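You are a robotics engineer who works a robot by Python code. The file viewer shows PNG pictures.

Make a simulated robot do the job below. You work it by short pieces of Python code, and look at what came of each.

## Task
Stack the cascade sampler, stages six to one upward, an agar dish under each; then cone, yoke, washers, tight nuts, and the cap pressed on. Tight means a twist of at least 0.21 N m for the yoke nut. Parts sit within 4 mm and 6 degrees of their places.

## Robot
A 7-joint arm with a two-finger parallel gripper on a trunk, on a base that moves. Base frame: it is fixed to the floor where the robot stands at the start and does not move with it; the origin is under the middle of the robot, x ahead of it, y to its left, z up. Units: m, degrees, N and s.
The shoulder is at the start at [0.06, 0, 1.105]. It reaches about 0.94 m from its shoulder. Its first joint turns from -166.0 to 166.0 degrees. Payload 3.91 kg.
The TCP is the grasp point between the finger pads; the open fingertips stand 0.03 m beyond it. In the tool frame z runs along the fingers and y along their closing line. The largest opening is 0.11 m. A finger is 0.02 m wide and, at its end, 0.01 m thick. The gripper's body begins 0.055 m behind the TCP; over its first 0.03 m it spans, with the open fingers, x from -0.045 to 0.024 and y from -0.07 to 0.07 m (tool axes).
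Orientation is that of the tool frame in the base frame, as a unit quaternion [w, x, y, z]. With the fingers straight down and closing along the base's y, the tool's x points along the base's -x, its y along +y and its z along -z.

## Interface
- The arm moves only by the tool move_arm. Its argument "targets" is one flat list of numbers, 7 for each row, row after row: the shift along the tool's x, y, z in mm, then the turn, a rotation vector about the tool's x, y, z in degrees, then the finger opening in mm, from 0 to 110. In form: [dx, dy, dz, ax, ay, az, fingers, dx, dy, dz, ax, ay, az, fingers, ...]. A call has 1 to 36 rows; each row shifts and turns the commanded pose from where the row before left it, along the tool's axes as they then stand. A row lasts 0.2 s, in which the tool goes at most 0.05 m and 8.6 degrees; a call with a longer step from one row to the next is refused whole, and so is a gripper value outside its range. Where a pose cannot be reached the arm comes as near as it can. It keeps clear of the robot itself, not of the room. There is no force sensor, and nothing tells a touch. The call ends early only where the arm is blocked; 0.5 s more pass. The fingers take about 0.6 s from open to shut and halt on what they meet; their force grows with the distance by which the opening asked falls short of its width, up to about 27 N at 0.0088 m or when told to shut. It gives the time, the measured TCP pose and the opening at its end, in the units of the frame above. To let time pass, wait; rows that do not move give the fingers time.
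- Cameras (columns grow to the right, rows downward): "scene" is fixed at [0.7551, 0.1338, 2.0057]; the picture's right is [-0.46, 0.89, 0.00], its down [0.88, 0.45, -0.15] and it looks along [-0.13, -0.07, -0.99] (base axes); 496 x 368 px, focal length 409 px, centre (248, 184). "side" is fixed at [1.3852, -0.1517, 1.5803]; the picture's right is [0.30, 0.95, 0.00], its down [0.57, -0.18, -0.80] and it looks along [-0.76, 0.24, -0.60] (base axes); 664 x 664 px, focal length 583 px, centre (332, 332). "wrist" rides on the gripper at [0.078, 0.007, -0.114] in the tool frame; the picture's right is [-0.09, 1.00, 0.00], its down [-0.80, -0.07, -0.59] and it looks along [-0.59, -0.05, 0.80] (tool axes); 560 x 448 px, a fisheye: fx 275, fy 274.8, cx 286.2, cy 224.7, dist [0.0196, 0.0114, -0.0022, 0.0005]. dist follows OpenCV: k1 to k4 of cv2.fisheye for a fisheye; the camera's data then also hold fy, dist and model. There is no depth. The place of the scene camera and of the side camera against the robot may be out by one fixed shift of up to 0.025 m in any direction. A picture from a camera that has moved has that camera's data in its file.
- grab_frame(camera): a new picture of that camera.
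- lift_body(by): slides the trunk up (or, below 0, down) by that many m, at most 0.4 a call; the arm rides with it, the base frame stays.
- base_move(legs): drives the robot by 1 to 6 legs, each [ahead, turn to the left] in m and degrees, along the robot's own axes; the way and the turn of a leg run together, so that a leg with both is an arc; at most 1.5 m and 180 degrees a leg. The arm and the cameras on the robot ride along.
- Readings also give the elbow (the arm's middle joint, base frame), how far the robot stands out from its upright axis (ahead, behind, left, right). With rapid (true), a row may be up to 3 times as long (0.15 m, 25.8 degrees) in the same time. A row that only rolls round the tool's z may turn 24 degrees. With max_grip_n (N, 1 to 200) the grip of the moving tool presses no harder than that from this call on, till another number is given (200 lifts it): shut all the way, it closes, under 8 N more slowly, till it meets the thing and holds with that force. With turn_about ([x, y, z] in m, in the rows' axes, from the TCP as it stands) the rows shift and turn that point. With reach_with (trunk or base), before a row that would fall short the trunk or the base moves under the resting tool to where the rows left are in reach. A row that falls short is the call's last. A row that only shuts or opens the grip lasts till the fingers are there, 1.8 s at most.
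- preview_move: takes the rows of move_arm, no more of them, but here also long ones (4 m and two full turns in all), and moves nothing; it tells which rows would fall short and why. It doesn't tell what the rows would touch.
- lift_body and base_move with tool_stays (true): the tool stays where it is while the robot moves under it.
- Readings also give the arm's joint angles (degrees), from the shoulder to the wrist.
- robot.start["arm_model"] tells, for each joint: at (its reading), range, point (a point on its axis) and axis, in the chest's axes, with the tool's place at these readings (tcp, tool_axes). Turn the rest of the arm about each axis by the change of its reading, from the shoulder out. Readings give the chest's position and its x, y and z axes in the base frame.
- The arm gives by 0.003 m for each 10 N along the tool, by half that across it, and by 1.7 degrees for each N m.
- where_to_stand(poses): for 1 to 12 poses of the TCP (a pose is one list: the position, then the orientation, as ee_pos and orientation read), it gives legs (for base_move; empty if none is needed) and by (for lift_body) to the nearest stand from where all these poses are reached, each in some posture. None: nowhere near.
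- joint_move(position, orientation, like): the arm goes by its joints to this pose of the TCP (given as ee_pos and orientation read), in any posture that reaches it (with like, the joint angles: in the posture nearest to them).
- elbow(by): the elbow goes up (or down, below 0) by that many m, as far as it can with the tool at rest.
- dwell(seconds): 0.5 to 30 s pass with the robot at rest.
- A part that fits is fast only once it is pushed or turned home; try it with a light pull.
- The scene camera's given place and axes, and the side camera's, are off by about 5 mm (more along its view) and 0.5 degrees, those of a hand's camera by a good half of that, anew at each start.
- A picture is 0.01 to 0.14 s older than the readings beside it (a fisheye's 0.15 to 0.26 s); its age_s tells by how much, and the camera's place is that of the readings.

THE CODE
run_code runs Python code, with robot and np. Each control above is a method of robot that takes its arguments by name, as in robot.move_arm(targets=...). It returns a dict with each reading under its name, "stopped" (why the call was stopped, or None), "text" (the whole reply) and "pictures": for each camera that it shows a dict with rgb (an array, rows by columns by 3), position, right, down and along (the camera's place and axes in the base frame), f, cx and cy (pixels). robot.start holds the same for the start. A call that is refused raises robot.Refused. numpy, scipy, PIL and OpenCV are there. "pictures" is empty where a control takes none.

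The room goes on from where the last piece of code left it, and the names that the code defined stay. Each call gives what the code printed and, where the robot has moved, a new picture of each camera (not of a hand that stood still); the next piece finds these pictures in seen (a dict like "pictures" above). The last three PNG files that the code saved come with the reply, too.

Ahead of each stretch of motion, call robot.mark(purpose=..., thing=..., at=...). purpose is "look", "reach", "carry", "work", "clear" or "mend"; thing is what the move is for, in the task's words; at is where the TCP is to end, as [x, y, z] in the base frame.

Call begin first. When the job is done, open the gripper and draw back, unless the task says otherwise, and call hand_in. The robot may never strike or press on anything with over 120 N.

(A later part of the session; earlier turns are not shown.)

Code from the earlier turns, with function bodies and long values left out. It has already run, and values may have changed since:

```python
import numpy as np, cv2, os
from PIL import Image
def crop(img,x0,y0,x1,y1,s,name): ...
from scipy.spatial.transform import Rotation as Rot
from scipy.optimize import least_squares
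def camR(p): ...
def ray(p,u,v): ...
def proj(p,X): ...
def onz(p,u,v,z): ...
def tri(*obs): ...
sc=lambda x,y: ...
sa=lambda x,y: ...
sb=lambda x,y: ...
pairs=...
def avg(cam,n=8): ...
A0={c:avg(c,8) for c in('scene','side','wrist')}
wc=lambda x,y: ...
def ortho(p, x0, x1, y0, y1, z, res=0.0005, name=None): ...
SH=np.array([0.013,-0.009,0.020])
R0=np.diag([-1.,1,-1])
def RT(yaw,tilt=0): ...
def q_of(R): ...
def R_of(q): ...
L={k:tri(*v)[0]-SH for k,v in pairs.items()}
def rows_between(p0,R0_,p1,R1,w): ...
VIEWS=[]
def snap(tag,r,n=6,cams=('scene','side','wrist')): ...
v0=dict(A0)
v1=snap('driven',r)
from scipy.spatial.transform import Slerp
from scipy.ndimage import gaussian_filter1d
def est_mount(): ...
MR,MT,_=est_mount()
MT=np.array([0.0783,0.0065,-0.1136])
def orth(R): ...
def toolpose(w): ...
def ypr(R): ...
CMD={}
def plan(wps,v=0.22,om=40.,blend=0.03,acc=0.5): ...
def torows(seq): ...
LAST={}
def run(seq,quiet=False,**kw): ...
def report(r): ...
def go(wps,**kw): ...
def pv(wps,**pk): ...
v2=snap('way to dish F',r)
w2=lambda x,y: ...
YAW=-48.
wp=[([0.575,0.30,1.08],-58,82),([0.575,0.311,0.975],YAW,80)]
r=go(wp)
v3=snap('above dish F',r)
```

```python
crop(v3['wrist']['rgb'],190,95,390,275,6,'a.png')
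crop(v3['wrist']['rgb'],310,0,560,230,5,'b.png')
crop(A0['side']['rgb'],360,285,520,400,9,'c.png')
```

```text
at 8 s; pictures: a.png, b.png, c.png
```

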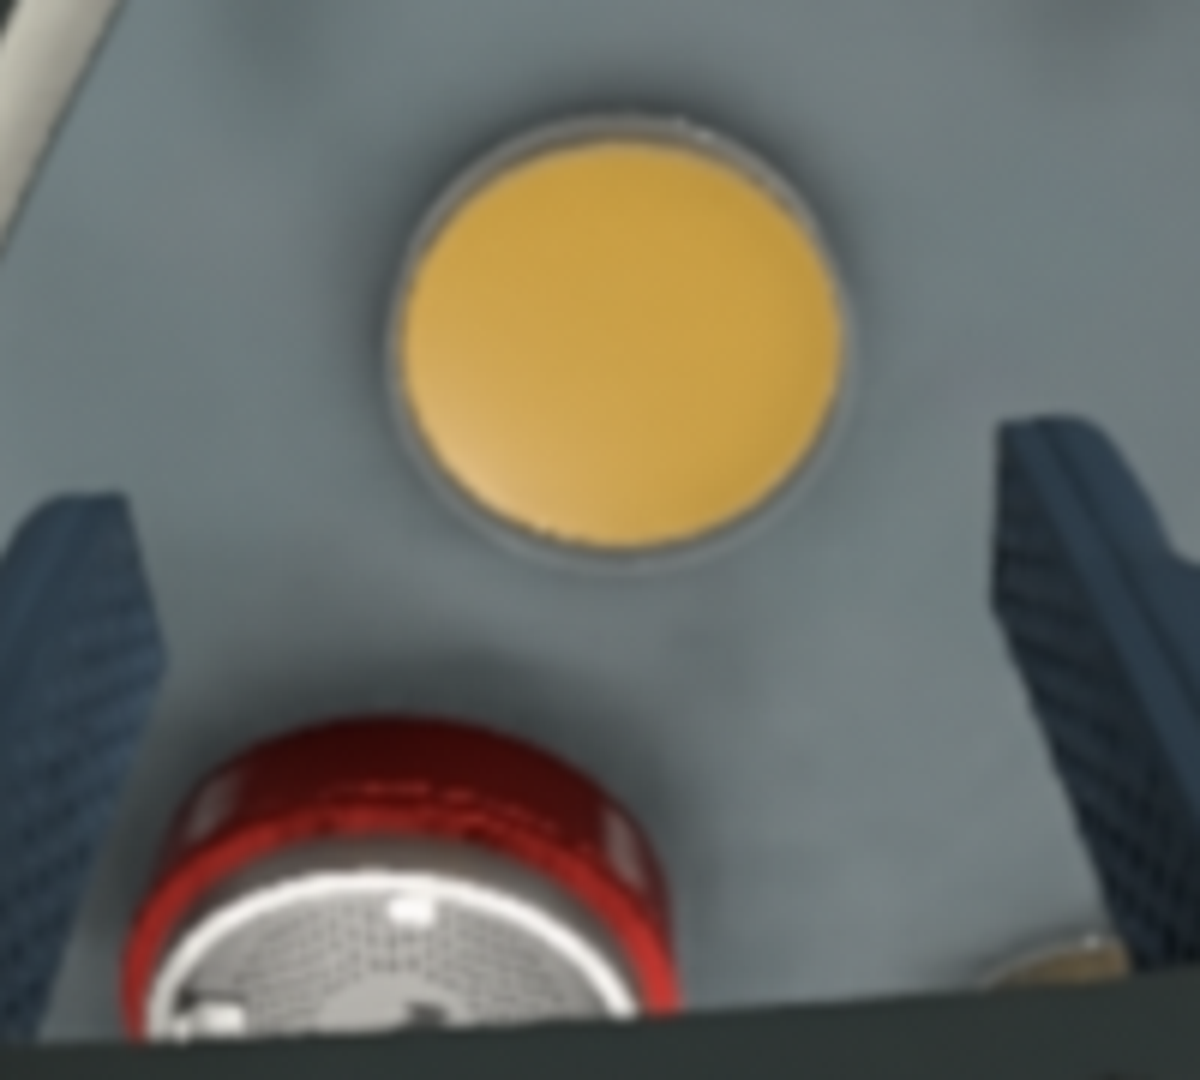

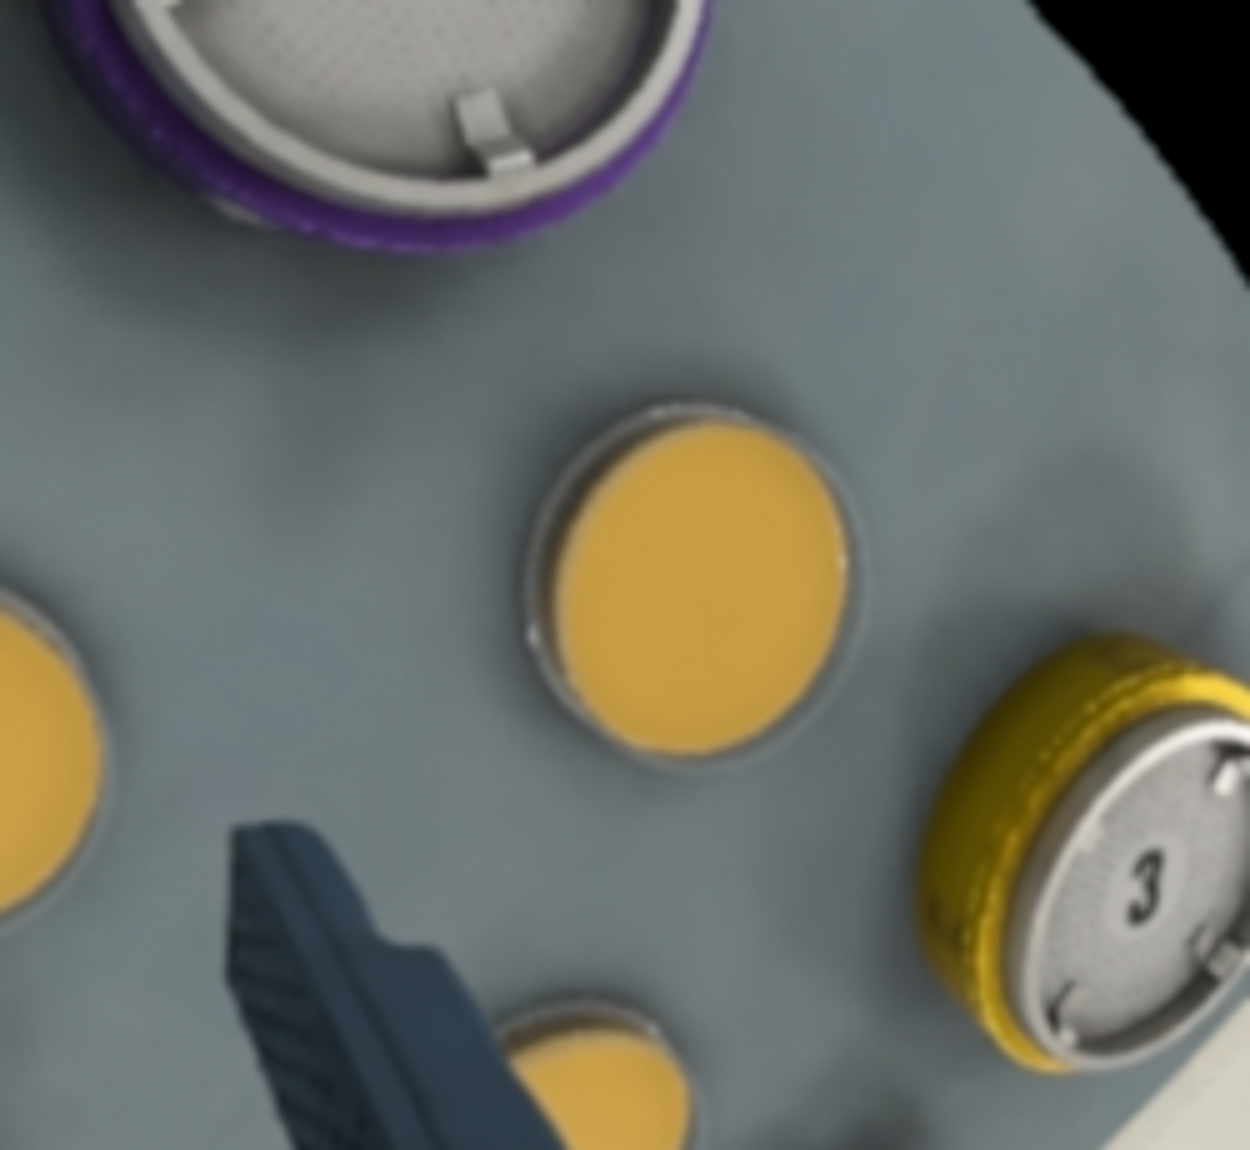

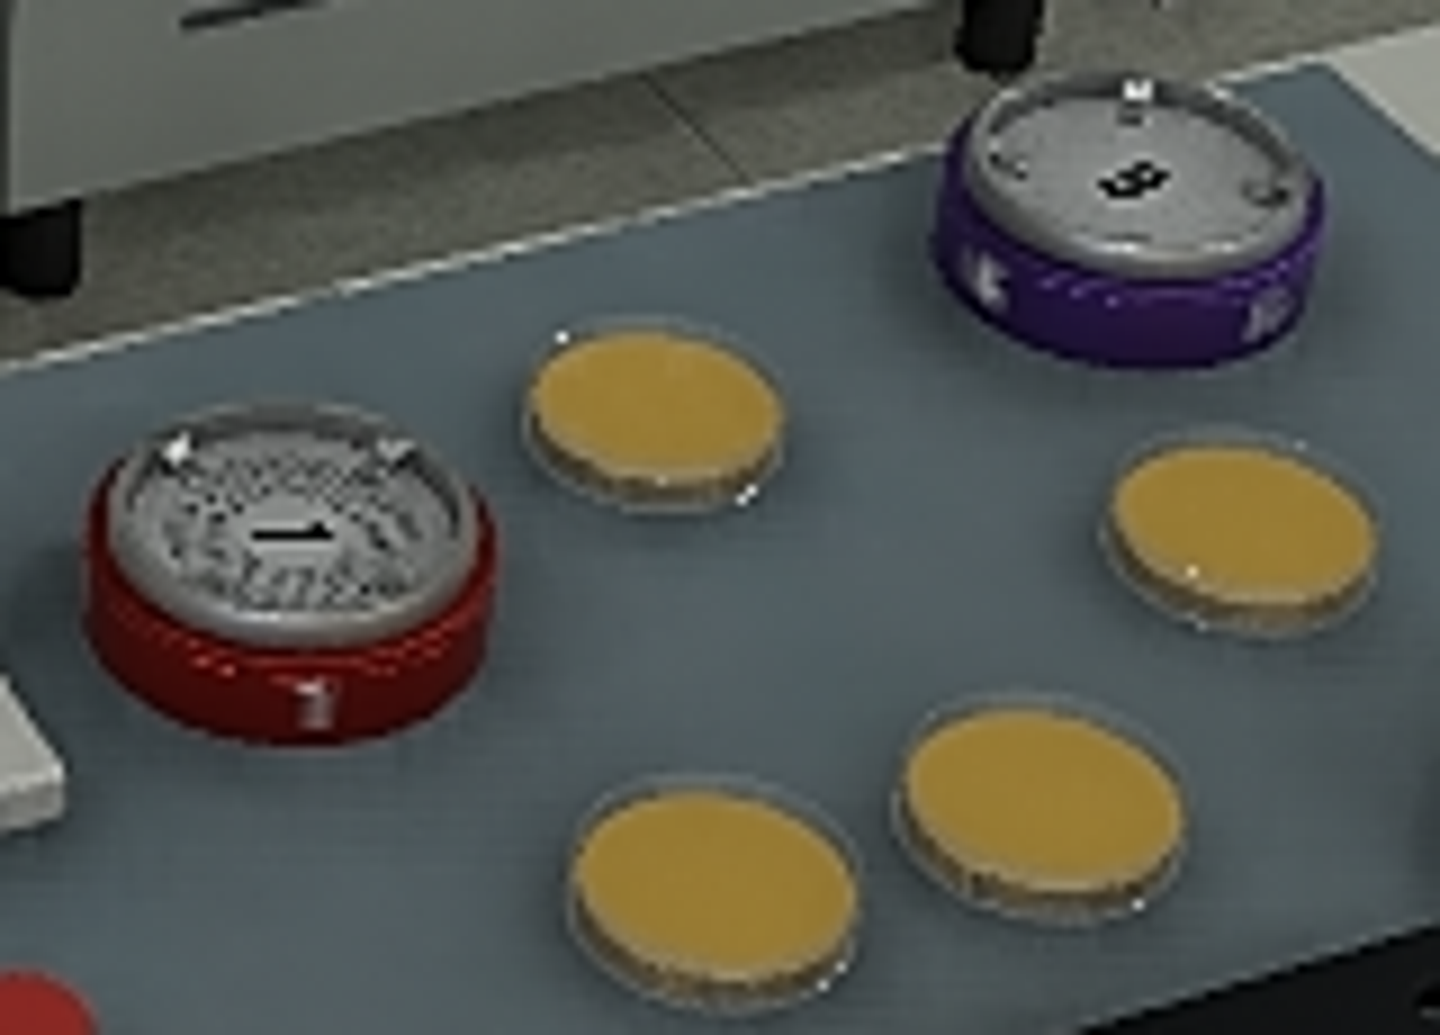

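```python
from scipy.ndimage import map_coordinates
def rays(p,uv):
    uv=np.atleast_2d(np.asarray(uv,float))
    if p.get('model')=='fisheye':
        x=(uv[:,0]-p['cx'])/p['f']; y=(uv[:,1]-p['cy'])/p['fy']; td=np.hypot(x,y)+1e-12; th=td.copy(); k=p['dist']
        for _ in range(8):
            t2=th*th; th=td/(1+k[0]*t2+k[1]*t2**2+k[2]*t2**3+k[3]*t2**4)
        d=np.stack([np.sin(th)*x/td,np.sin(th)*y/td,np.cos(th)],1)
    else:
        d=np.stack([(uv[:,0]-p['cx'])/p['f'],(uv[:,1]-p['cy'])/p['f'],np.ones(len(uv))],1); d/=np.linalg.norm(d,axis=1)[:,None]
    return d@camR(p).T
def onzs(p,uv,z):
    d=rays(p,uv); o=np.array(p['position']); return o+d*((z-o[2])/d[:,2])[:,None]
CAL={'scene':np.r_[-SH,0,0,0],'side':np.r_[-SH,0,0,0],'wrist':np.zeros(6)}
def C(v,name,cal=None):
    c=(cal or CAL)[name]; p=dict(v[name]); R=orth(camR(p))
    if name=='wrist':
        Rt=R@MR.T; p['position']=np.array(p['position'])+Rt@c[:3]
    else: p['position']=np.array(p['position'])+c[:3]
    R=R@Rot.from_rotvec(c[3:]).as_matrix(); p['right'],p['down'],p['along']=R.T
    return p
def circ(c,r,z,a): return np.stack([c[0]+r*np.cos(a),c[1]+r*np.sin(a),np.full(len(a),z)],1)
def chan(rgb,kind):
    f=rgb.astype(float)
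    if kind=='yel': return f[...,0]-f[...,2]
    if kind=='lum': return f.mean(2)
    if kind=='sat': return f.max(2)-f.min(2)
    return f@np.array(kind,float)
def edges(p,c,r,z,kind,sign,srch=3.,n=72,arc=None,thr=3.,mask=None):
    a=np.linspace(0,2*np.pi,n,endpoint=False) if arc is None else np.radians(np.linspace(arc[0],arc[1],n))
    u=proj(p,circ(c,r,z,a)); t=proj(p,circ(c,r,z,a+1e-3))-u; t/=np.linalg.norm(t,axis=1)[:,None]
    nn=np.stack([t[:,1],-t[:,0]],1); o=proj(p,circ(c,r+1e-3,z,a))-u; sc_=(o*nn).sum(1); nn*=np.sign(sc_)[:,None]; sc_=np.abs(sc_)
    s=np.arange(-srch-1,srch+1.01,0.1); G=u[:,None]+s[None,:,None]*nn[:,None]
    im=chan(p['rgb'],kind); prof=map_coordinates(im,[G[...,1],G[...,0]],order=3,mode='nearest')
    g=gaussian_filter1d(prof,5,axis=1,order=1)*10*sign; g[:,:10]=-1e9; g[:,-10:]=-1e9
    i=g.argmax(1); gm=g.max(1); pts=u+s[i][:,None]*nn
    H,Wd=im.shape
    ok=(gm>thr)&(i>10)&(i<len(s)-11)&(pts[:,0]>2)&(pts[:,0]<Wd-3)&(pts[:,1]>2)&(pts[:,1]<H-3)
    if mask is not None: ok&=mask(pts)
    return pts[ok],sc_[ok],a[ok]
def cres(p,pts,sc_,c,r,z):
    X=onzs(p,pts,z); return (np.hypot(X[:,0]-c[0],X[:,1]-c[1])-r)*1000*sc_
def show(p,box,s,name,circles=(),pts=(),p3=(),lines=()):
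    x0,y0,x1,y1=map(int,box); x0=max(x0,0);y0=max(y0,0); sub=p['rgb'][y0:y1,x0:x1]
    im=cv2.resize(sub,None,fx=s,fy=s,interpolation=cv2.INTER_CUBIC).copy()
    T=lambda u:((np.atleast_2d(u)-[x0,y0]+.5)*s-.5)
    cols=[(255,0,255),(0,255,255),(0,255,0),(255,128,0),(255,255,255),(0,0,255),(255,0,0)]
    for k,(c,r,z) in enumerate(circles):
        for q in T(proj(p,circ(c,r,z,np.linspace(0,2*np.pi,60)))): cv2.circle(im,tuple(int(round(x)) for x in q),1,cols[k%7],-1)
    for P in pts:
        for q in T(P): cv2.circle(im,tuple(int(round(x)) for x in q),2,(255,0,0),-1)
    for X in p3:
        for q in T(proj(p,np.array(X))): cv2.drawMarker(im,tuple(int(round(x)) for x in q),(0,255,0),cv2.MARKER_CROSS,12,1)
    for a,b in lines:
        for q in T(proj(p,np.linspace(a,b,25))): cv2.circle(im,tuple(int(round(x)) for x in q),1,(255,255,0),-1)
    if name: Image.fromarray(im).save(name)
    return im
# dishes: blob first, then edges
DISH=['dA','dB','dC','dD','dE','dF']
def blob(p,X):
    u=proj(p,X); m=((chan(p['rgb'],'yel')>70)).astype(np.uint8); n,lab,stt,cen=cv2.connectedComponentsWithStats(m)
    d=np.linalg.norm(cen-u,axis=1)+1e3*(stt[:,4]<60); d[0]=1e9; i=d.argmin(); return cen[i],d[i],stt[i]
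use={(0,'scene'):DISH,(0,'side'):DISH,(0,'wrist'):['dF','dE','dD'],(1,'wrist'):['dA','dB','dE','dF'],(2,'wrist'):['dB','dC','dD','dF'],(3,'wrist'):['dF','dE']}
EOBS=[]
for (vi,cn),ds in use.items():
    p=C(VIEWS[vi],cn)
    for d in ds:
        u,dd,s_=blob(p,L[d]); c=onz(p,*u,0.899)
        for it in range(2):
            pts,sc_,a=edges(p,c,0.0265,0.899,'yel',-1,2.5,thr=8)
            f=least_squares(lambda x:cres(p,pts,sc_,x[:2],x[2],0.899),[*c[:2],0.0265],loss='soft_l1',f_scale=.3); c=f.x
        print(vi,cn,d,len(pts),c,np.std(f.fun).round(2))
        EOBS.append((vi,cn,d,pts,sc_))
```

```text
0 scene dA 72 [ 0.8506 -0.1256  0.0267] 0.1
0 scene dB 72 [0.7815 0.164  0.0262] 0.06
0 scene dC 72 [0.7186 0.2543 0.0262] 0.06
0 scene dD 72 [0.7156 0.326  0.0262] 0.06
0 scene dE 72 [0.6513 0.4086 0.0262] 0.07
0 scene dF 72 [0.577  0.3107 0.0262] 0.07
0 side dA 71 [ 0.8513 -0.1215  0.0253] 0.61
0 side dB 72 [0.78  0.166 0.025] 0.48
0 side dC 72 [0.7167 0.2556 0.025 ] 0.38
0 side dD 72 [0.7134 0.3267 0.025 ] 0.42
0 side dE 72 [0.6481 0.4087 0.0249] 0.42
0 side dF 72 [0.5743 0.3106 0.0249] 0.37
0 wrist dF 72 [0.5769 0.3168 0.026 ] 0.14
0 wrist dE 72 [0.6512 0.416  0.0259] 0.14
0 wrist dD 72 [0.7165 0.3323 0.0262] 0.17
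1 wrist dA 72 [ 0.8548 -0.1251  0.0262] 0.15
1 wrist dB 72 [0.7195 0.2584 0.0257] 0.43
1 wrist dE 72 [0.6494 0.4153 0.0262] 0.19
1 wrist dF 72 [0.575  0.3156 0.0262] 0.17
2 wrist dB 72 [0.789  0.1752 0.0265] 0.1
2 wrist dC 72 [0.7247 0.2664 0.0266] 0.07
2 wrist dD 72 [0.7214 0.3391 0.0266] 0.07
2 wrist dF 72 [0.5803 0.3225 0.0266] 0.06
3 wrist dF 72 [0.5783 0.3175 0.0267] 0.22
3 wrist dE 72 [0.6541 0.4188 0.0267] 0.35
at 8 s; pictures: none, as the robot has not moved
```

```python
crop(v1['wrist']['rgb'],100,80,340,270,6,'a.png')
crop(v1['wrist']['rgb'],320,80,560,270,6,'b.png')
crop(v2['wrist']['rgb'],255,130,400,275,9,'c.png')
```

```text
at 8 s; pictures: a.png, b.png, c.png
```

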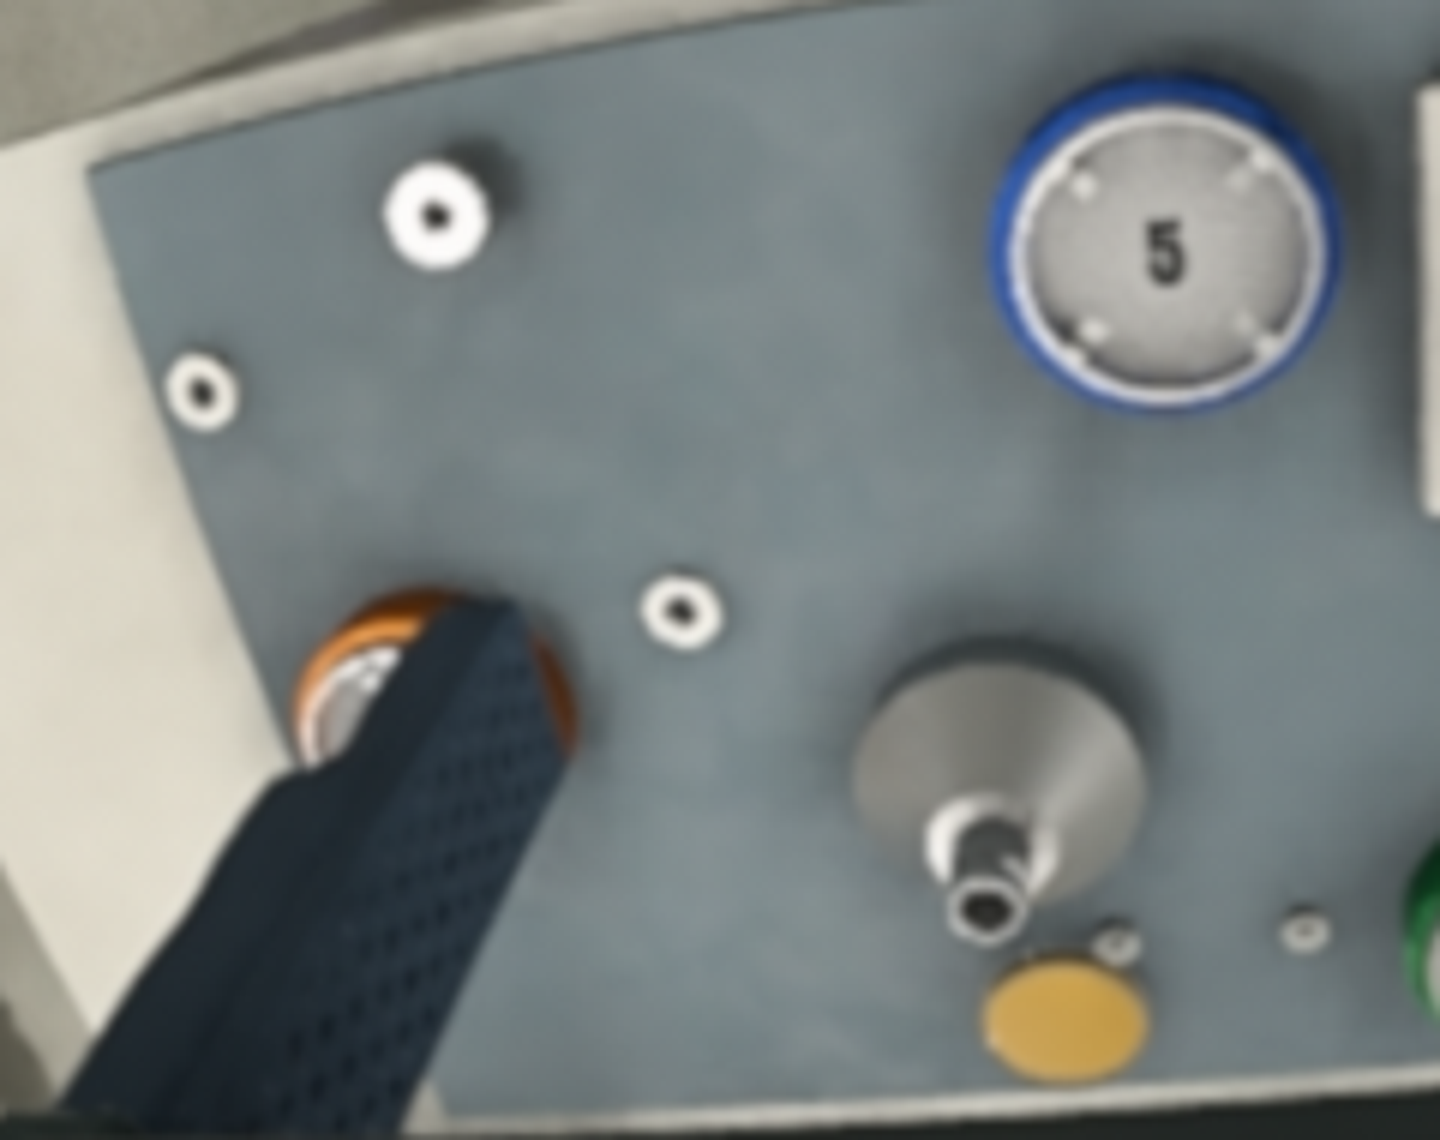

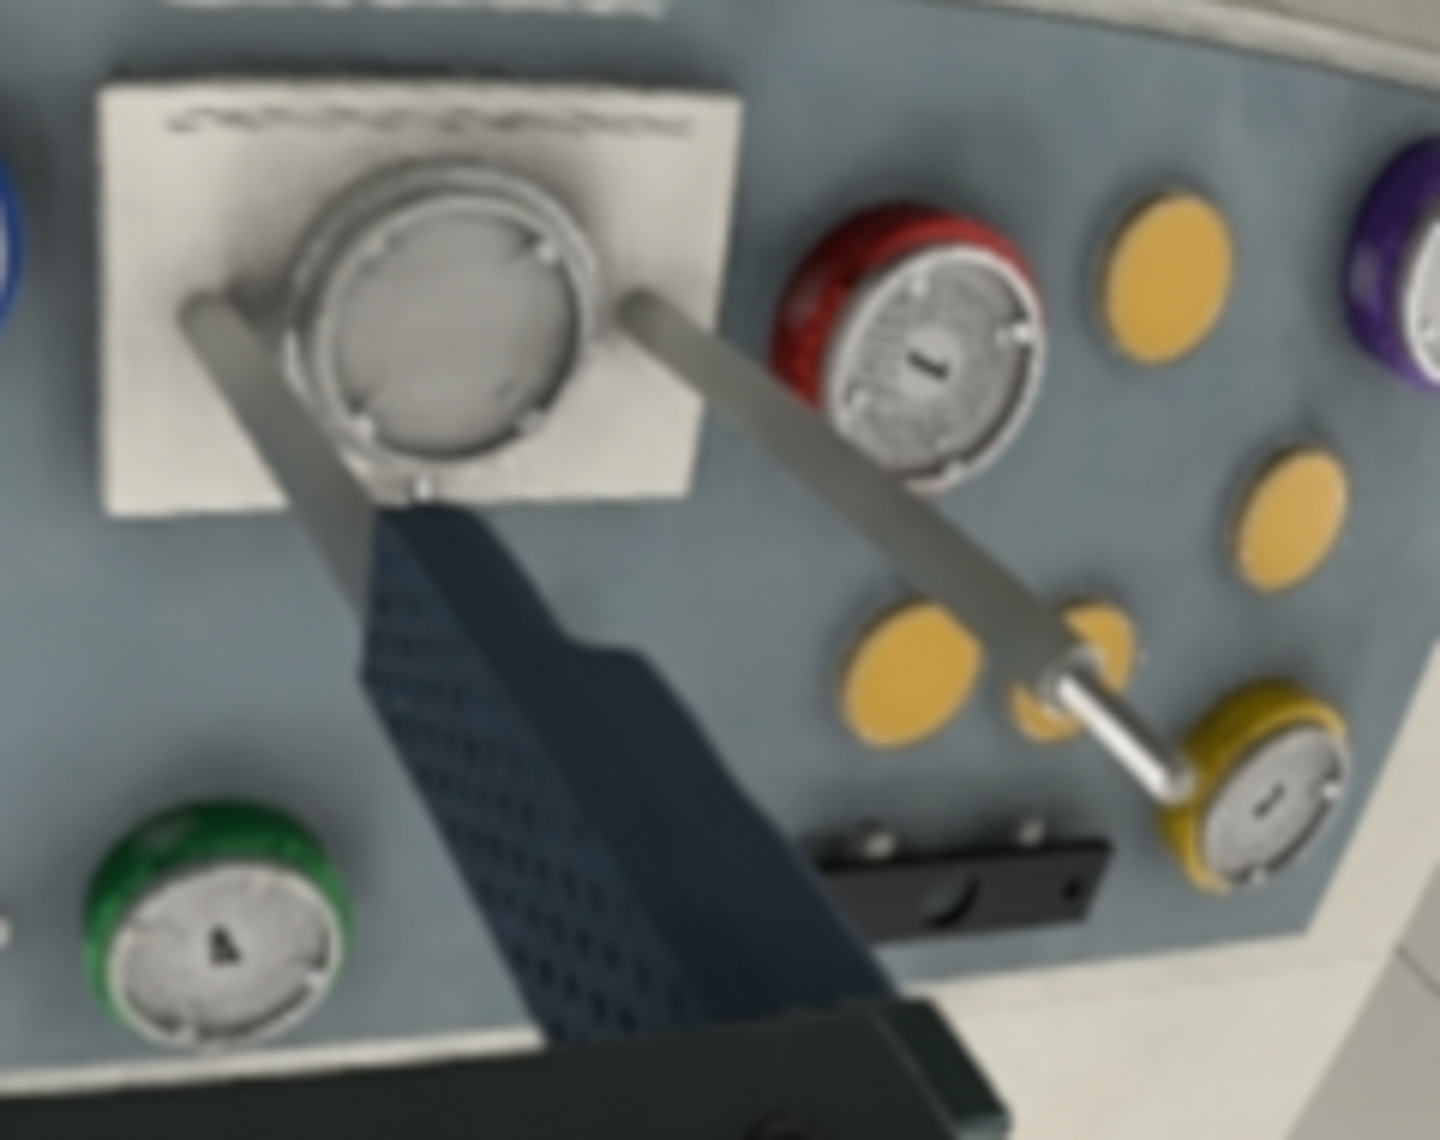

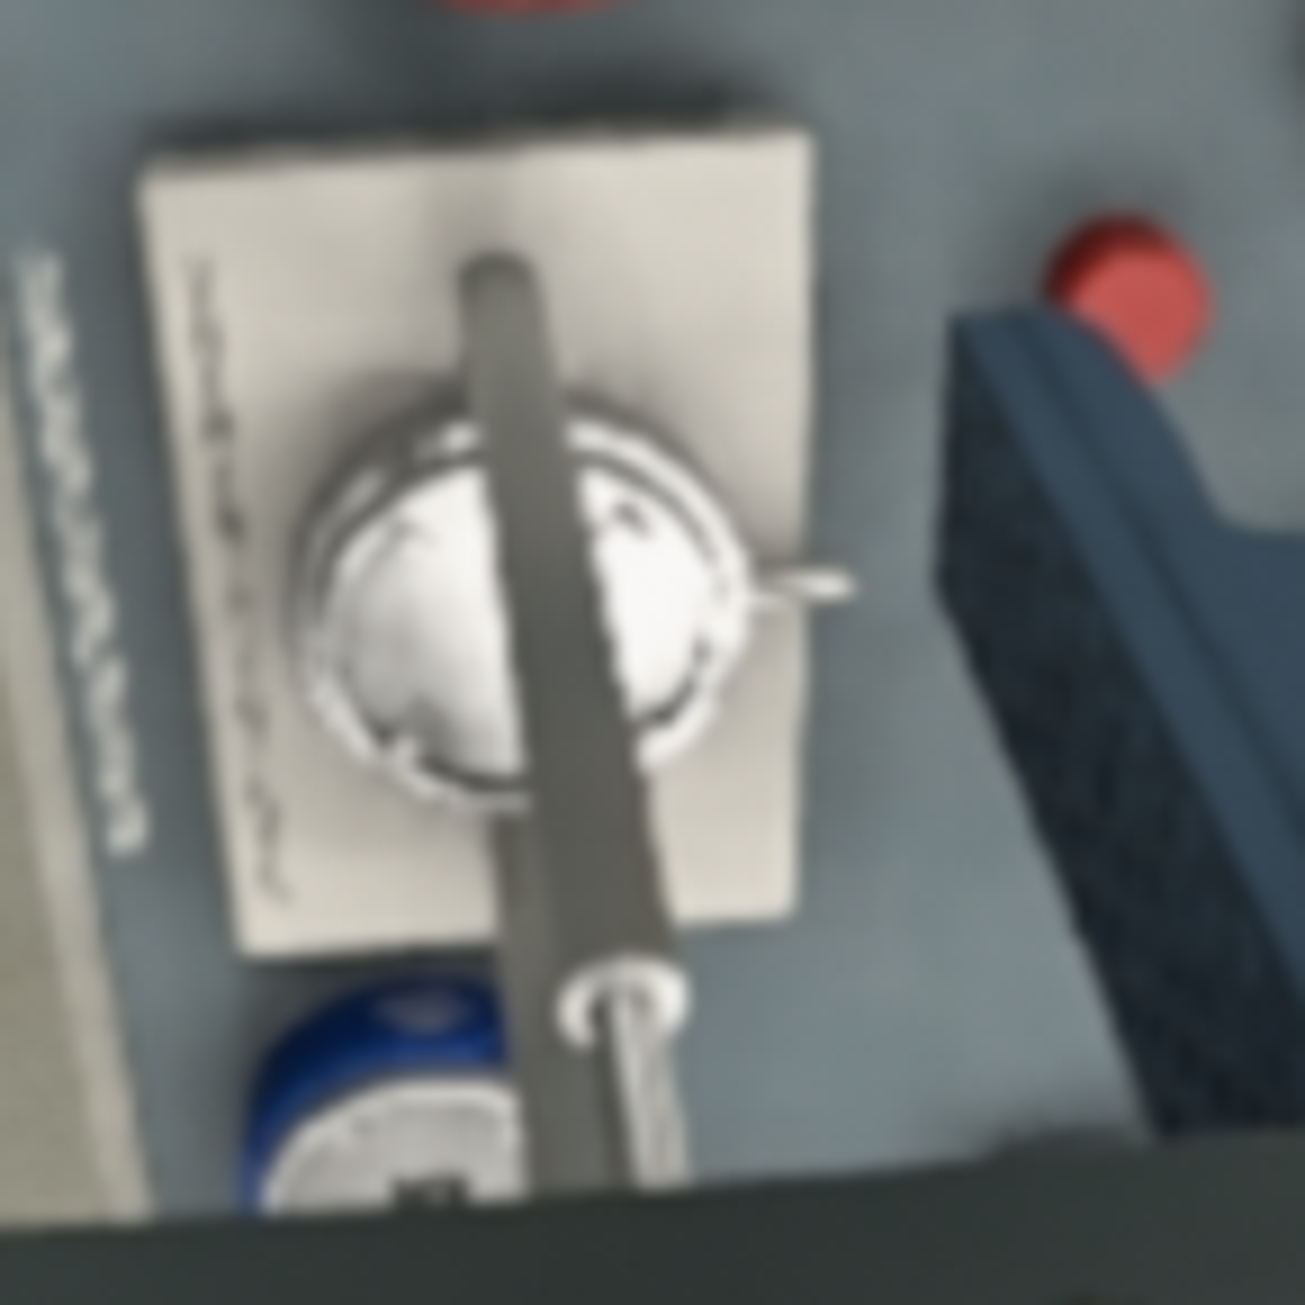

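```python
def px(x0,y0,s): return lambda x,y:(x0+x/s-.5,y0+y/s-.5)
a1=px(100,80,6);b1=px(320,80,6);c2=px(255,130,9);d2=px(250,0,4.5);c0=px(150,150,3.5);a3=px(190,95,6);b3=px(310,0,5)
POBS=[]
for k in('matFL','matFR','matBR','w1','w2','nutA','nutB','s5','s2','s4','s1','s6','s3','cone','rodR','rodL','yk1','yk2','ykc'):
    POBS+=[(0,'scene',k,pairs[k][0][1:]),(0,'side',k,pairs[k][1][1:])]
POBS+=[(0,'wrist',k,c0(*u)) for k,u in {'s5':(605,248),'nutA':(246,237),'w2':(371,388),'s1':(1125,230),'s6':(1411,131),'s3':(1305,374)}.items()]
POBS+=[(1,'wrist',k,a1(*u)) for k,u in {'matFL':(87,176),'nutA':(436,215),'w1':(202,392),'w2':(681,611),'s5':(1166,252),'cone':(988,909)}.items()]
POBS+=[(1,'wrist',k,b1(*u)) for k,u in {'s1':(928,365),'s4':(222,946),'s3':(1270,802),'matBR':(1305,932),'yk2':(1074,889),'rodL':(1183,787),'pFR':(100,90),'pFL':(742,97),'pBL':(688,497),'pBR':(106,518)}.items()]
POBS+=[(2,'wrist',k,d2(*u)) for k,u in {'s1':(290,462),'nutB':(921,553),'yk2':(893,57),'yk1':(874,413),'ykc':(886,237)}.items()]
POBS+=[(2,'wrist',k,c2(*u)) for k,u in {'pFL':(139,177),'pBL':(811,131),'pBR':(794,916),'pFR':(243,956)}.items()]
POBS+=[(3,'wrist','s3',b3(1145,888))]
s9=px(245,310,9)
POBS+=[(0,'side',k,s9(*u)) for k,u in {'pFR':(102,413),'pBR':(274,765),'pBL':(1100,543)}.items()]
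EO=[]
for vi,cn,d,pts,sc_ in EOBS:
    if (vi,cn,d)==(1,'wrist','dB'): continue
    p=C(VIEWS[vi],cn); X=onzs(p,pts,0.899); c=X.mean(0); h=c-p['position']; obl=np.hypot(h[0],h[1])/abs(h[2])
    far=((X-c)[:,:2]@h[:2])/np.hypot(h[0],h[1])>-0.008
    if cn=='side' or (cn=='wrist' and vi==3): pts,sc_=pts[far],sc_[far]
    EO.append((vi,cn,d,pts,sc_))
PT={k:L[k].copy() for k in L}
for k in('pFL','pFR','pBL','pBR'):
    o=[x for x in POBS if x[2]==k][0]; PT[k]=onz(C(VIEWS[o[0]],o[1]),*o[3],0.903)
FOBS=[]   # (view, cam, point in the tool frame, pixel, weight)
DG={'z':0.899,'r':0.0262}
def bundle(verbose=True):
    names=sorted({o[2] for o in POBS})
    x0=np.concatenate([CAL['scene'],CAL['side'],CAL['wrist'],[DG['z'],DG['r'],0,0,0],*[PT[d][:2] for d in DISH],*[PT[k] for k in names]])
    def un(x):
        cal={'scene':x[:6],'side':x[6:12],'wrist':x[12:18]}
        return cal,x[18],x[19],dict(zip(('scene','side','wrist'),x[20:23])),{d:x[23+2*i:25+2*i] for i,d in enumerate(DISH)},{k:x[35+3*i:38+3*i] for i,k in enumerate(names)}
    def f(x,parts=False):
        cal,z,r,bias,D,Q=un(x); cams={}
        def cc(vi,cn):
            if (vi,cn) not in cams: cams[vi,cn]=C(VIEWS[vi],cn,cal)
            return cams[vi,cn]
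        e=[(cres(cc(vi,cn),pts,s,D[d],r,z)-bias[cn])*0.8 for vi,cn,d,pts,s in EO]
        q=[(proj(cc(vi,cn),Q[k])-u)*2 for vi,cn,k,u in POBS]
        fo=[]
        for vi,cn,X,u,wt in FOBS:
            tp,tR=toolpose(VIEWS[vi]['wrist']); fo.append((proj(cc(vi,cn),tp+tR@np.array(X))-u)*wt)
        pri=np.r_[(cal['scene'][:3]-cal['side'][:3])/0.008,cal['scene'][3:]/0.009,cal['side'][3:]/0.009,cal['wrist'][:3]/0.003,cal['wrist'][3:]/0.006,x[20:23]/0.2]
        if parts: return e,q,fo
        return np.concatenate(e+q+fo+[pri])
    s=least_squares(f,x0,loss='soft_l1',f_scale=0.7,x_scale=1e-3)
    cal,z,r,bias,D,Q=un(s.x); CAL.update(cal); DG.update(z=z,r=r,bias=bias)
    for d in DISH: PT[d]=np.r_[D[d],z]
    PT.update(Q); e,q,fo=f(s.x,True)
    cov=np.linalg.inv(s.jac.T@s.jac); sd=np.sqrt(np.diag(cov))
    if verbose:
        for k in CAL: print(k,CAL[k][:3]*1000,np.degrees(CAL[k][3:]))
        print('sd wrist',sd[12:15]*1000,np.degrees(sd[15:18]),'sd z',sd[18]*1000)
        print(DG); print('edge rms',[round(float(np.sqrt(np.mean(a**2))/0.8),2) for a in e])
        print('pt rms',np.sqrt(np.mean(np.array(q)**2))/2,[(o[:3],(a/2).round(1)) for o,a in zip(POBS,q) if np.abs(a).max()>1.4])
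        if fo: print('finger',[(o[0],o[1],(a/o[4]).round(1)) for o,a in zip(FOBS,fo)])
bundle()
for k in DISH+sorted({o[2] for o in POBS}): print(k,PT[k])
FW=[(3,a3(127,493),1,-1),(3,a3(166,660),-1,-1),(3,a3(1000,423),1,1),(3,a3(992,603),-1,1),(1,a1(517,598),1,-1),(1,a1(578,752),-1,-1),(1,b1(377,508),1,1),(1,b1(360,680),-1,1),(2,c2(952,316),1,1),(2,c2(938,585),-1,1)]
for vi,u,sx,sy in FW:
    v=VIEWS[vi];p=C(v,'wrist');tp,tR=toolpose(v['wrist']);o,d=ray(p,*u);o=tR.T@(o-tp);d=tR.T@d
    print(vi,v['w'],sx,sy,(o+d*(0.03-o[2])/d[2])*1000)
```

```text
scene [-7.3565  7.6042 -9.7525] [-0.2402  0.1488 -0.1794]
side [-3.0118  2.9206 -5.9616] [-0.2281  0.4006  0.0561]
wrist [-6.6765  2.5504 -0.1495] [-0.1651 -0.094   0.1808]
sd wrist [0.7676 0.584  3.0099] [0.0751 0.07   0.0593] sd z 3.0722987794514345
{'z': np.float64(0.9032147687995834), 'r': np.float64(0.02640952528614989), 'bias': {'scene': np.float64(0.009893100064085935), 'side': np.float64(-0.14735449447108293), 'wrist': np.float64(-0.11370333273414998)}}
edge rms [0.17, 0.08, 0.07, 0.07, 0.07, 0.07, 0.11, 0.09, 0.08, 0.07, 0.09, 0.09, 0.25, 0.21, 0.19, 0.17, 0.25, 0.2, 0.09, 0.1, 0.1, 0.17, 0.14, 0.12]
pt rms 0.19959772466660874 [((0, 'scene', 'matFL'), array([-0.7,  0.2])), ((1, 'wrist', 'pBR'), array([ 0.9, -0.1]))]
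dA [ 0.8599 -0.1229  0.9032]
dB [0.7899 0.1679 0.9032]
dC [0.7264 0.2585 0.9032]
dD [0.7233 0.3306 0.9032]
dE [0.6581 0.4137 0.9032]
dF [0.5837 0.3149 0.9032]
cone [ 0.7612 -0.1372  0.9674]
matBR [0.852  0.5594 0.8912]
matFL [ 0.5599 -0.382   0.8944]
matFR [0.4971 0.533  0.8938]
nutA [ 0.5833 -0.2697  0.9114]
nutB [0.8471 0.197  0.9111]
pBL [0.6656 0.1491 0.9107]
pBR [ 0.6774 -0.0191  0.9105]
pFL [0.5521 0.1419 0.9082]
pFR [ 0.5646 -0.0276  0.9089]
rodL [0.6134 0.1208 1.1335]
rodR [0.6224 0.0013 1.1319]
s1 [0.6172 0.2157 0.9172]
s2 [ 0.7367 -0.3067  0.9177]
s3 [0.7658 0.4502 0.9177]
s4 [0.8196 0.0279 0.9165]
s5 [ 0.6034 -0.0884  0.9172]
s6 [0.5572 0.4422 0.9184]
w1 [ 0.6266 -0.3577  0.8999]
w2 [ 0.7059 -0.2253  0.8994]
yk1 [0.8152 0.2454 0.9146]
yk2 [0.8069 0.3648 0.9144]
ykc [0.8109 0.305  0.914 ]
3 0.0796 1 -1 [  4.8334 -42.0568  30.    ]
3 0.0796 -1 -1 [-14.8924 -42.5446  30.    ]
3 0.0796 1 1 [ 4.3311 43.5801 30.    ]
3 0.0796 -1 1 [-15.9857  43.5253  30.    ]
1 0.1102 1 -1 [  5.2527 -58.2664  30.    ]
1 0.1102 -1 -1 [-13.5926 -56.7622  30.    ]
1 0.1102 1 1 [ 4.0818 59.583  30.    ]
1 0.1102 -1 1 [-15.5397  59.4658  30.    ]
2 0.0845 1 1 [ 4.4449 46.0412 30.    ]
2 0.0845 -1 1 [-15.8077  45.9945  30.    ]
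at 8 s; pictures: none, as the robot has not moved
```

```python
WID={0:0.110,1:0.110,2:0.084,3:0.080}
FOBS=[(vi,'wrist',[0.0095*sx,sy*WID[vi]/2,0.03],u,2.) for vi,u,sx,sy in FW if not(vi==1 and sx==-1 and sy==-1)]
s1_=px(110,20,5);s2_=px(360,60,7);s0_=px(80,0,6)
FOBS+=[(1,'side',[-0.0095,-0.06,0.03],s1_(226,1108),1.5),(1,'side',[-0.0095,0.06,0.03],s1_(633,1041),1.5),
       (2,'side',[0,-0.042,0.03],s2_(170,962),1.5),(2,'side',[0,0.052,0.03],s2_(358,1127),1.5),
       (0,'side',[-0.0095,-0.06,0.03],s0_(277,1168),1.5),(0,'side',[-0.0095,0.06,0.03],s0_(714,1119),1.5)]
bundle()
for k in DISH+sorted({o[2] for o in POBS}): print(k,PT[k])
def fingers(v,w=None):
    tp,tR=toolpose(v['wrist']); w=v['w'] if w is None else w
    return [tp+tR@np.array([sx*.0095,sy*(w/2+t),0.03]) for sx in(-1,1) for sy in(-1,1) for t in(0,0.01)]
show(C(v3,'side'),(395,270,475,345),14,'a.png',p3=fingers(v3),circles=[(PT['dF'],DG['r'],DG['z'])]);
show(C(v3,'wrist'),(180,95,400,275),6,'b.png',p3=fingers(v3),circles=[(PT['dF'],DG['r'],DG['z'])]);
```

```text
scene [ -8.3678   8.4174 -18.4496] [-0.2374  0.0912 -0.3312]
side [ -2.4584   5.1551 -14.4704] [-0.2324  0.25   -0.0208]
wrist [-6.1286  0.9977  9.5056] [-0.2381  0.0727  0.0771]
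sd wrist [0.2752 0.1914 0.3301] [0.0482 0.0376 0.0453] sd z 0.4754743908335184
{'z': np.float64(0.894177443668655), 'r': np.float64(0.02634594357205534), 'bias': {'scene': np.float64(0.03458840425322757), 'side': np.float64(-0.11335858650928565), 'wrist': np.float64(-0.08544118478281258)}}
edge rms [0.17, 0.08, 0.08, 0.06, 0.1, 0.07, 0.15, 0.12, 0.07, 0.07, 0.14, 0.09, 0.26, 0.24, 0.2, 0.2, 0.24, 0.25, 0.12, 0.1, 0.1, 0.13, 0.13, 0.17]
pt rms 0.24623151255665496 [((0, 'scene', 'matFL'), array([-0.7,  0.3])), ((1, 'wrist', 'pBR'), array([ 1.3, -0.1])), ((2, 'wrist', 'pBL'), array([-0.2,  0.8]))]
finger [(3, 'wrist', array([-0.3,  0.1])), (3, 'wrist', array([0.6, 0.8])), (3, 'wrist', array([-0.1, -0.4])), (3, 'wrist', array([-0.2, -0.3])), (1, 'wrist', array([0.1, 0.6])), (1, 'wrist', array([-0. , -0.7])), (1, 'wrist', array([-0. ,  0.3])), (2, 'wrist', array([-0.7, -0.2])), (2, 'wrist', array([-0.7, -0. ])), (1, 'side', array([ 0.4, -0. ])), (1, 'side', array([-0.3, -0.3])), (2, 'side', array([ 1.1, -1.1])), (2, 'side', array([ 0.5, -1.3])), (0, 'side', array([0.6, 0. ])), (0, 'side', array([-0.1, -0.1]))]
dA [ 0.8599 -0.1226  0.8942]
dB [0.7891 0.1683 0.8942]
dC [0.7253 0.2588 0.8942]
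dD [0.7219 0.3309 0.8942]
dE [0.6567 0.4135 0.8942]
dF [0.5825 0.3146 0.8942]
cone [ 0.7611 -0.1373  0.9584]
matBR [0.8502 0.56   0.8821]
matFL [ 0.5607 -0.3824  0.8856]
matFR [0.4953 0.5325 0.8848]
nutA [ 0.5836 -0.2702  0.9024]
nutB [0.8462 0.1976 0.9019]
pBL [0.6649 0.1489 0.9014]
pBR [ 0.6772 -0.019   0.9015]
pFL [0.5515 0.1414 0.8981]
pFR [ 0.5643 -0.028   0.8997]
rodL [0.6127 0.1204 1.1241]
rodR [0.6219 0.0012 1.1231]
s1 [0.6163 0.2156 0.908 ]
s2 [ 0.7372 -0.3068  0.9088]
s3 [0.7642 0.4503 0.9087]
s4 [0.8192 0.0281 0.9075]
s5 [ 0.6032 -0.0888  0.9083]
s6 [0.5556 0.4419 0.9094]
w1 [ 0.6273 -0.358   0.891 ]
w2 [ 0.7061 -0.2254  0.8904]
yk1 [0.8141 0.2459 0.9054]
yk2 [0.8056 0.3653 0.9052]
ykc [0.8096 0.3056 0.9048]
at 8 s; pictures: a.png, b.png
```

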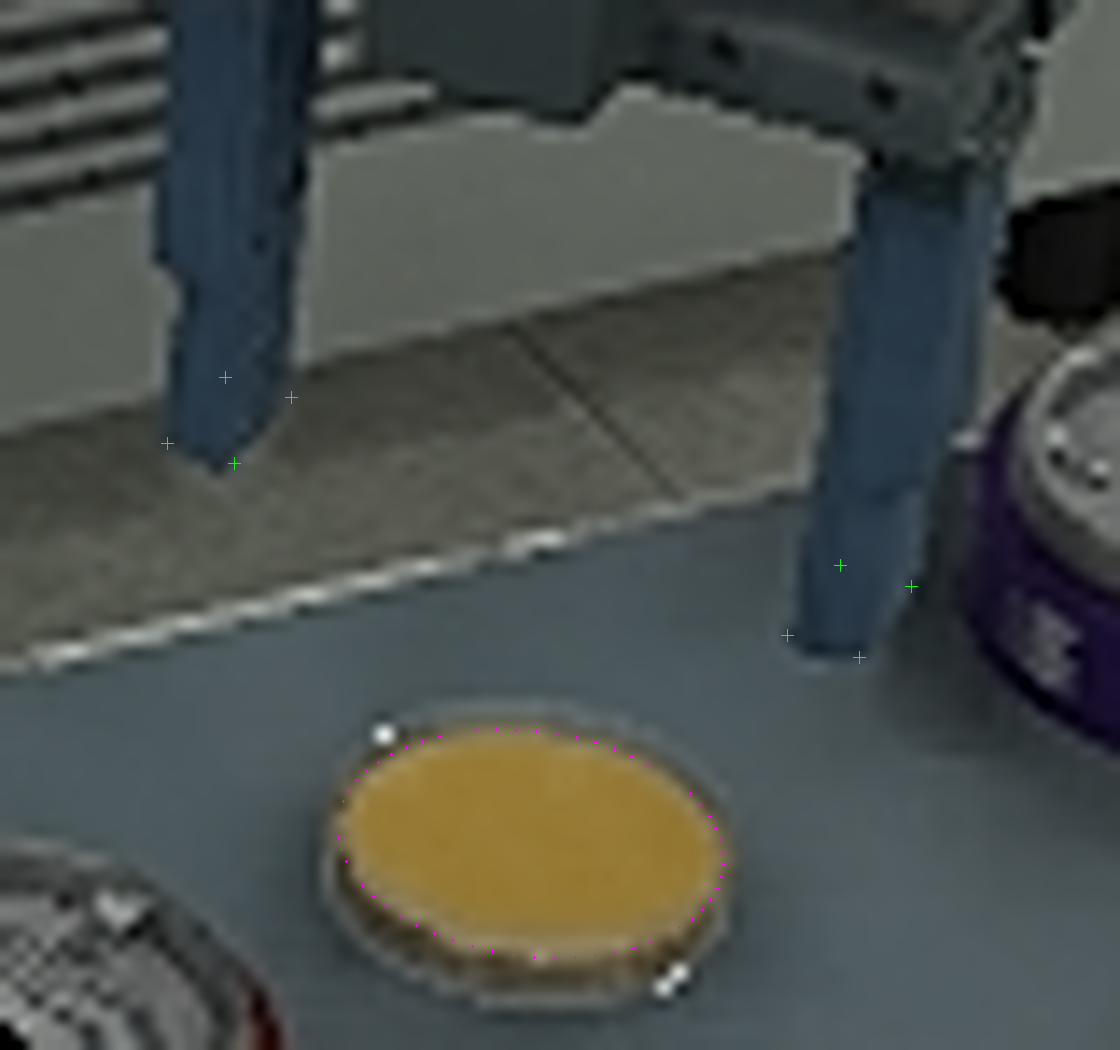

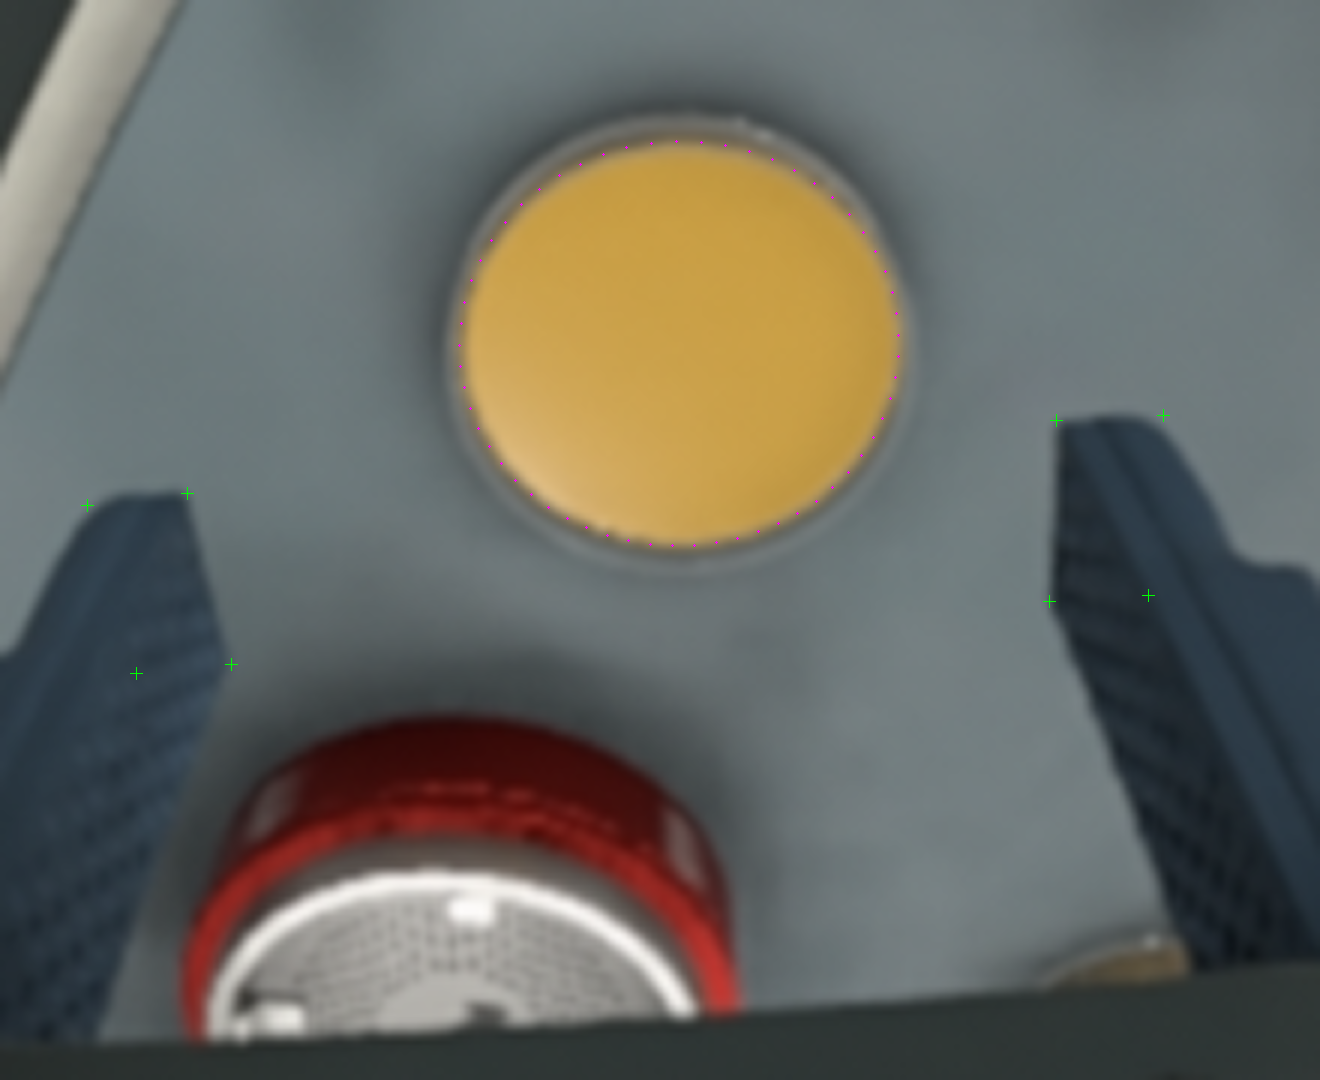

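```python
def azi(p,c):
    h=np.array(p['position'])[:2]-c[:2]; return np.degrees(np.arctan2(h[1],h[0]))
def fitc(obs,c,r,z,free=('r','z'),it=3,verbose=True,tag=''):
    """obs: (camera, kind, sign, search, arc relative to the direction toward the camera or None[, centre])"""
    x=np.array([c[0],c[1],r,z],float); idx=[i for i,k in enumerate(('x','y','r','z')) if k in free]
    for _ in range(it):
        E=[]
        for o in obs:
            p,kind,sign,srch,arcs=o[:5]; off=(np.array(o[5][:2])-np.array(c[:2])) if len(o)>5 else np.zeros(2)
            a0=azi(p,x[:2]+off)
            for arc in ([None] if arcs is None else (arcs if isinstance(arcs,list) else [arcs])):
                nn=72 if arc is None else max(int(abs(arc[1]-arc[0])/4),5)
                pts,s,a=edges(p,x[:2]+off,x[2],x[3],kind,sign,srch,n=nn,arc=None if arc is None else (a0+arc[0],a0+arc[1]),thr=1.5)
                if len(pts): E.append((p,pts,s,off))
        def f(y):
            xx=x.copy(); xx[idx]=y; return np.concatenate([cres(p,pts,s,xx[:2]+off,xx[2],xx[3]) for p,pts,s,off in E])
        s_=least_squares(f,x[idx],loss='cauchy',f_scale=.3,x_scale=1e-3); x[idx]=s_.x
    sd=np.sqrt(np.diag(np.linalg.pinv(s_.jac.T@s_.jac)))*0.3
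    if verbose: print(tag,x,'n',len(s_.fun),'med',np.median(np.abs(s_.fun)).round(2),'sd mm',(sd*1000).round(2))
    return x,E
S0=C(v0,'side');T0=C(v0,'scene');W1=C(v1,'wrist');W2=C(v2,'wrist');W3=C(v3,'wrist')
c=PT['dB']
show(S0,(380,400,432,445),20,'a.png',circles=[(c,0.0285,0.8845),(c,0.0285,0.8985)]);
c=PT['s4']
show(S0,(292,420,364,486),16,'b.png',circles=[(c,0.042,0.8845),(c,0.042,0.906),(c,0.035,0.914),(c,0.032,0.914)]);
c=(PT['rodL']+PT['rodR'])/2
show(S0,(275,330,347,390),16,'c.png',circles=[(c,0.042,0.9),(c,0.042,0.917),(c,0.035,0.925),(c,0.032,0.925)]);
```

```text
at 8 s; pictures: a.png, b.png, c.png
```

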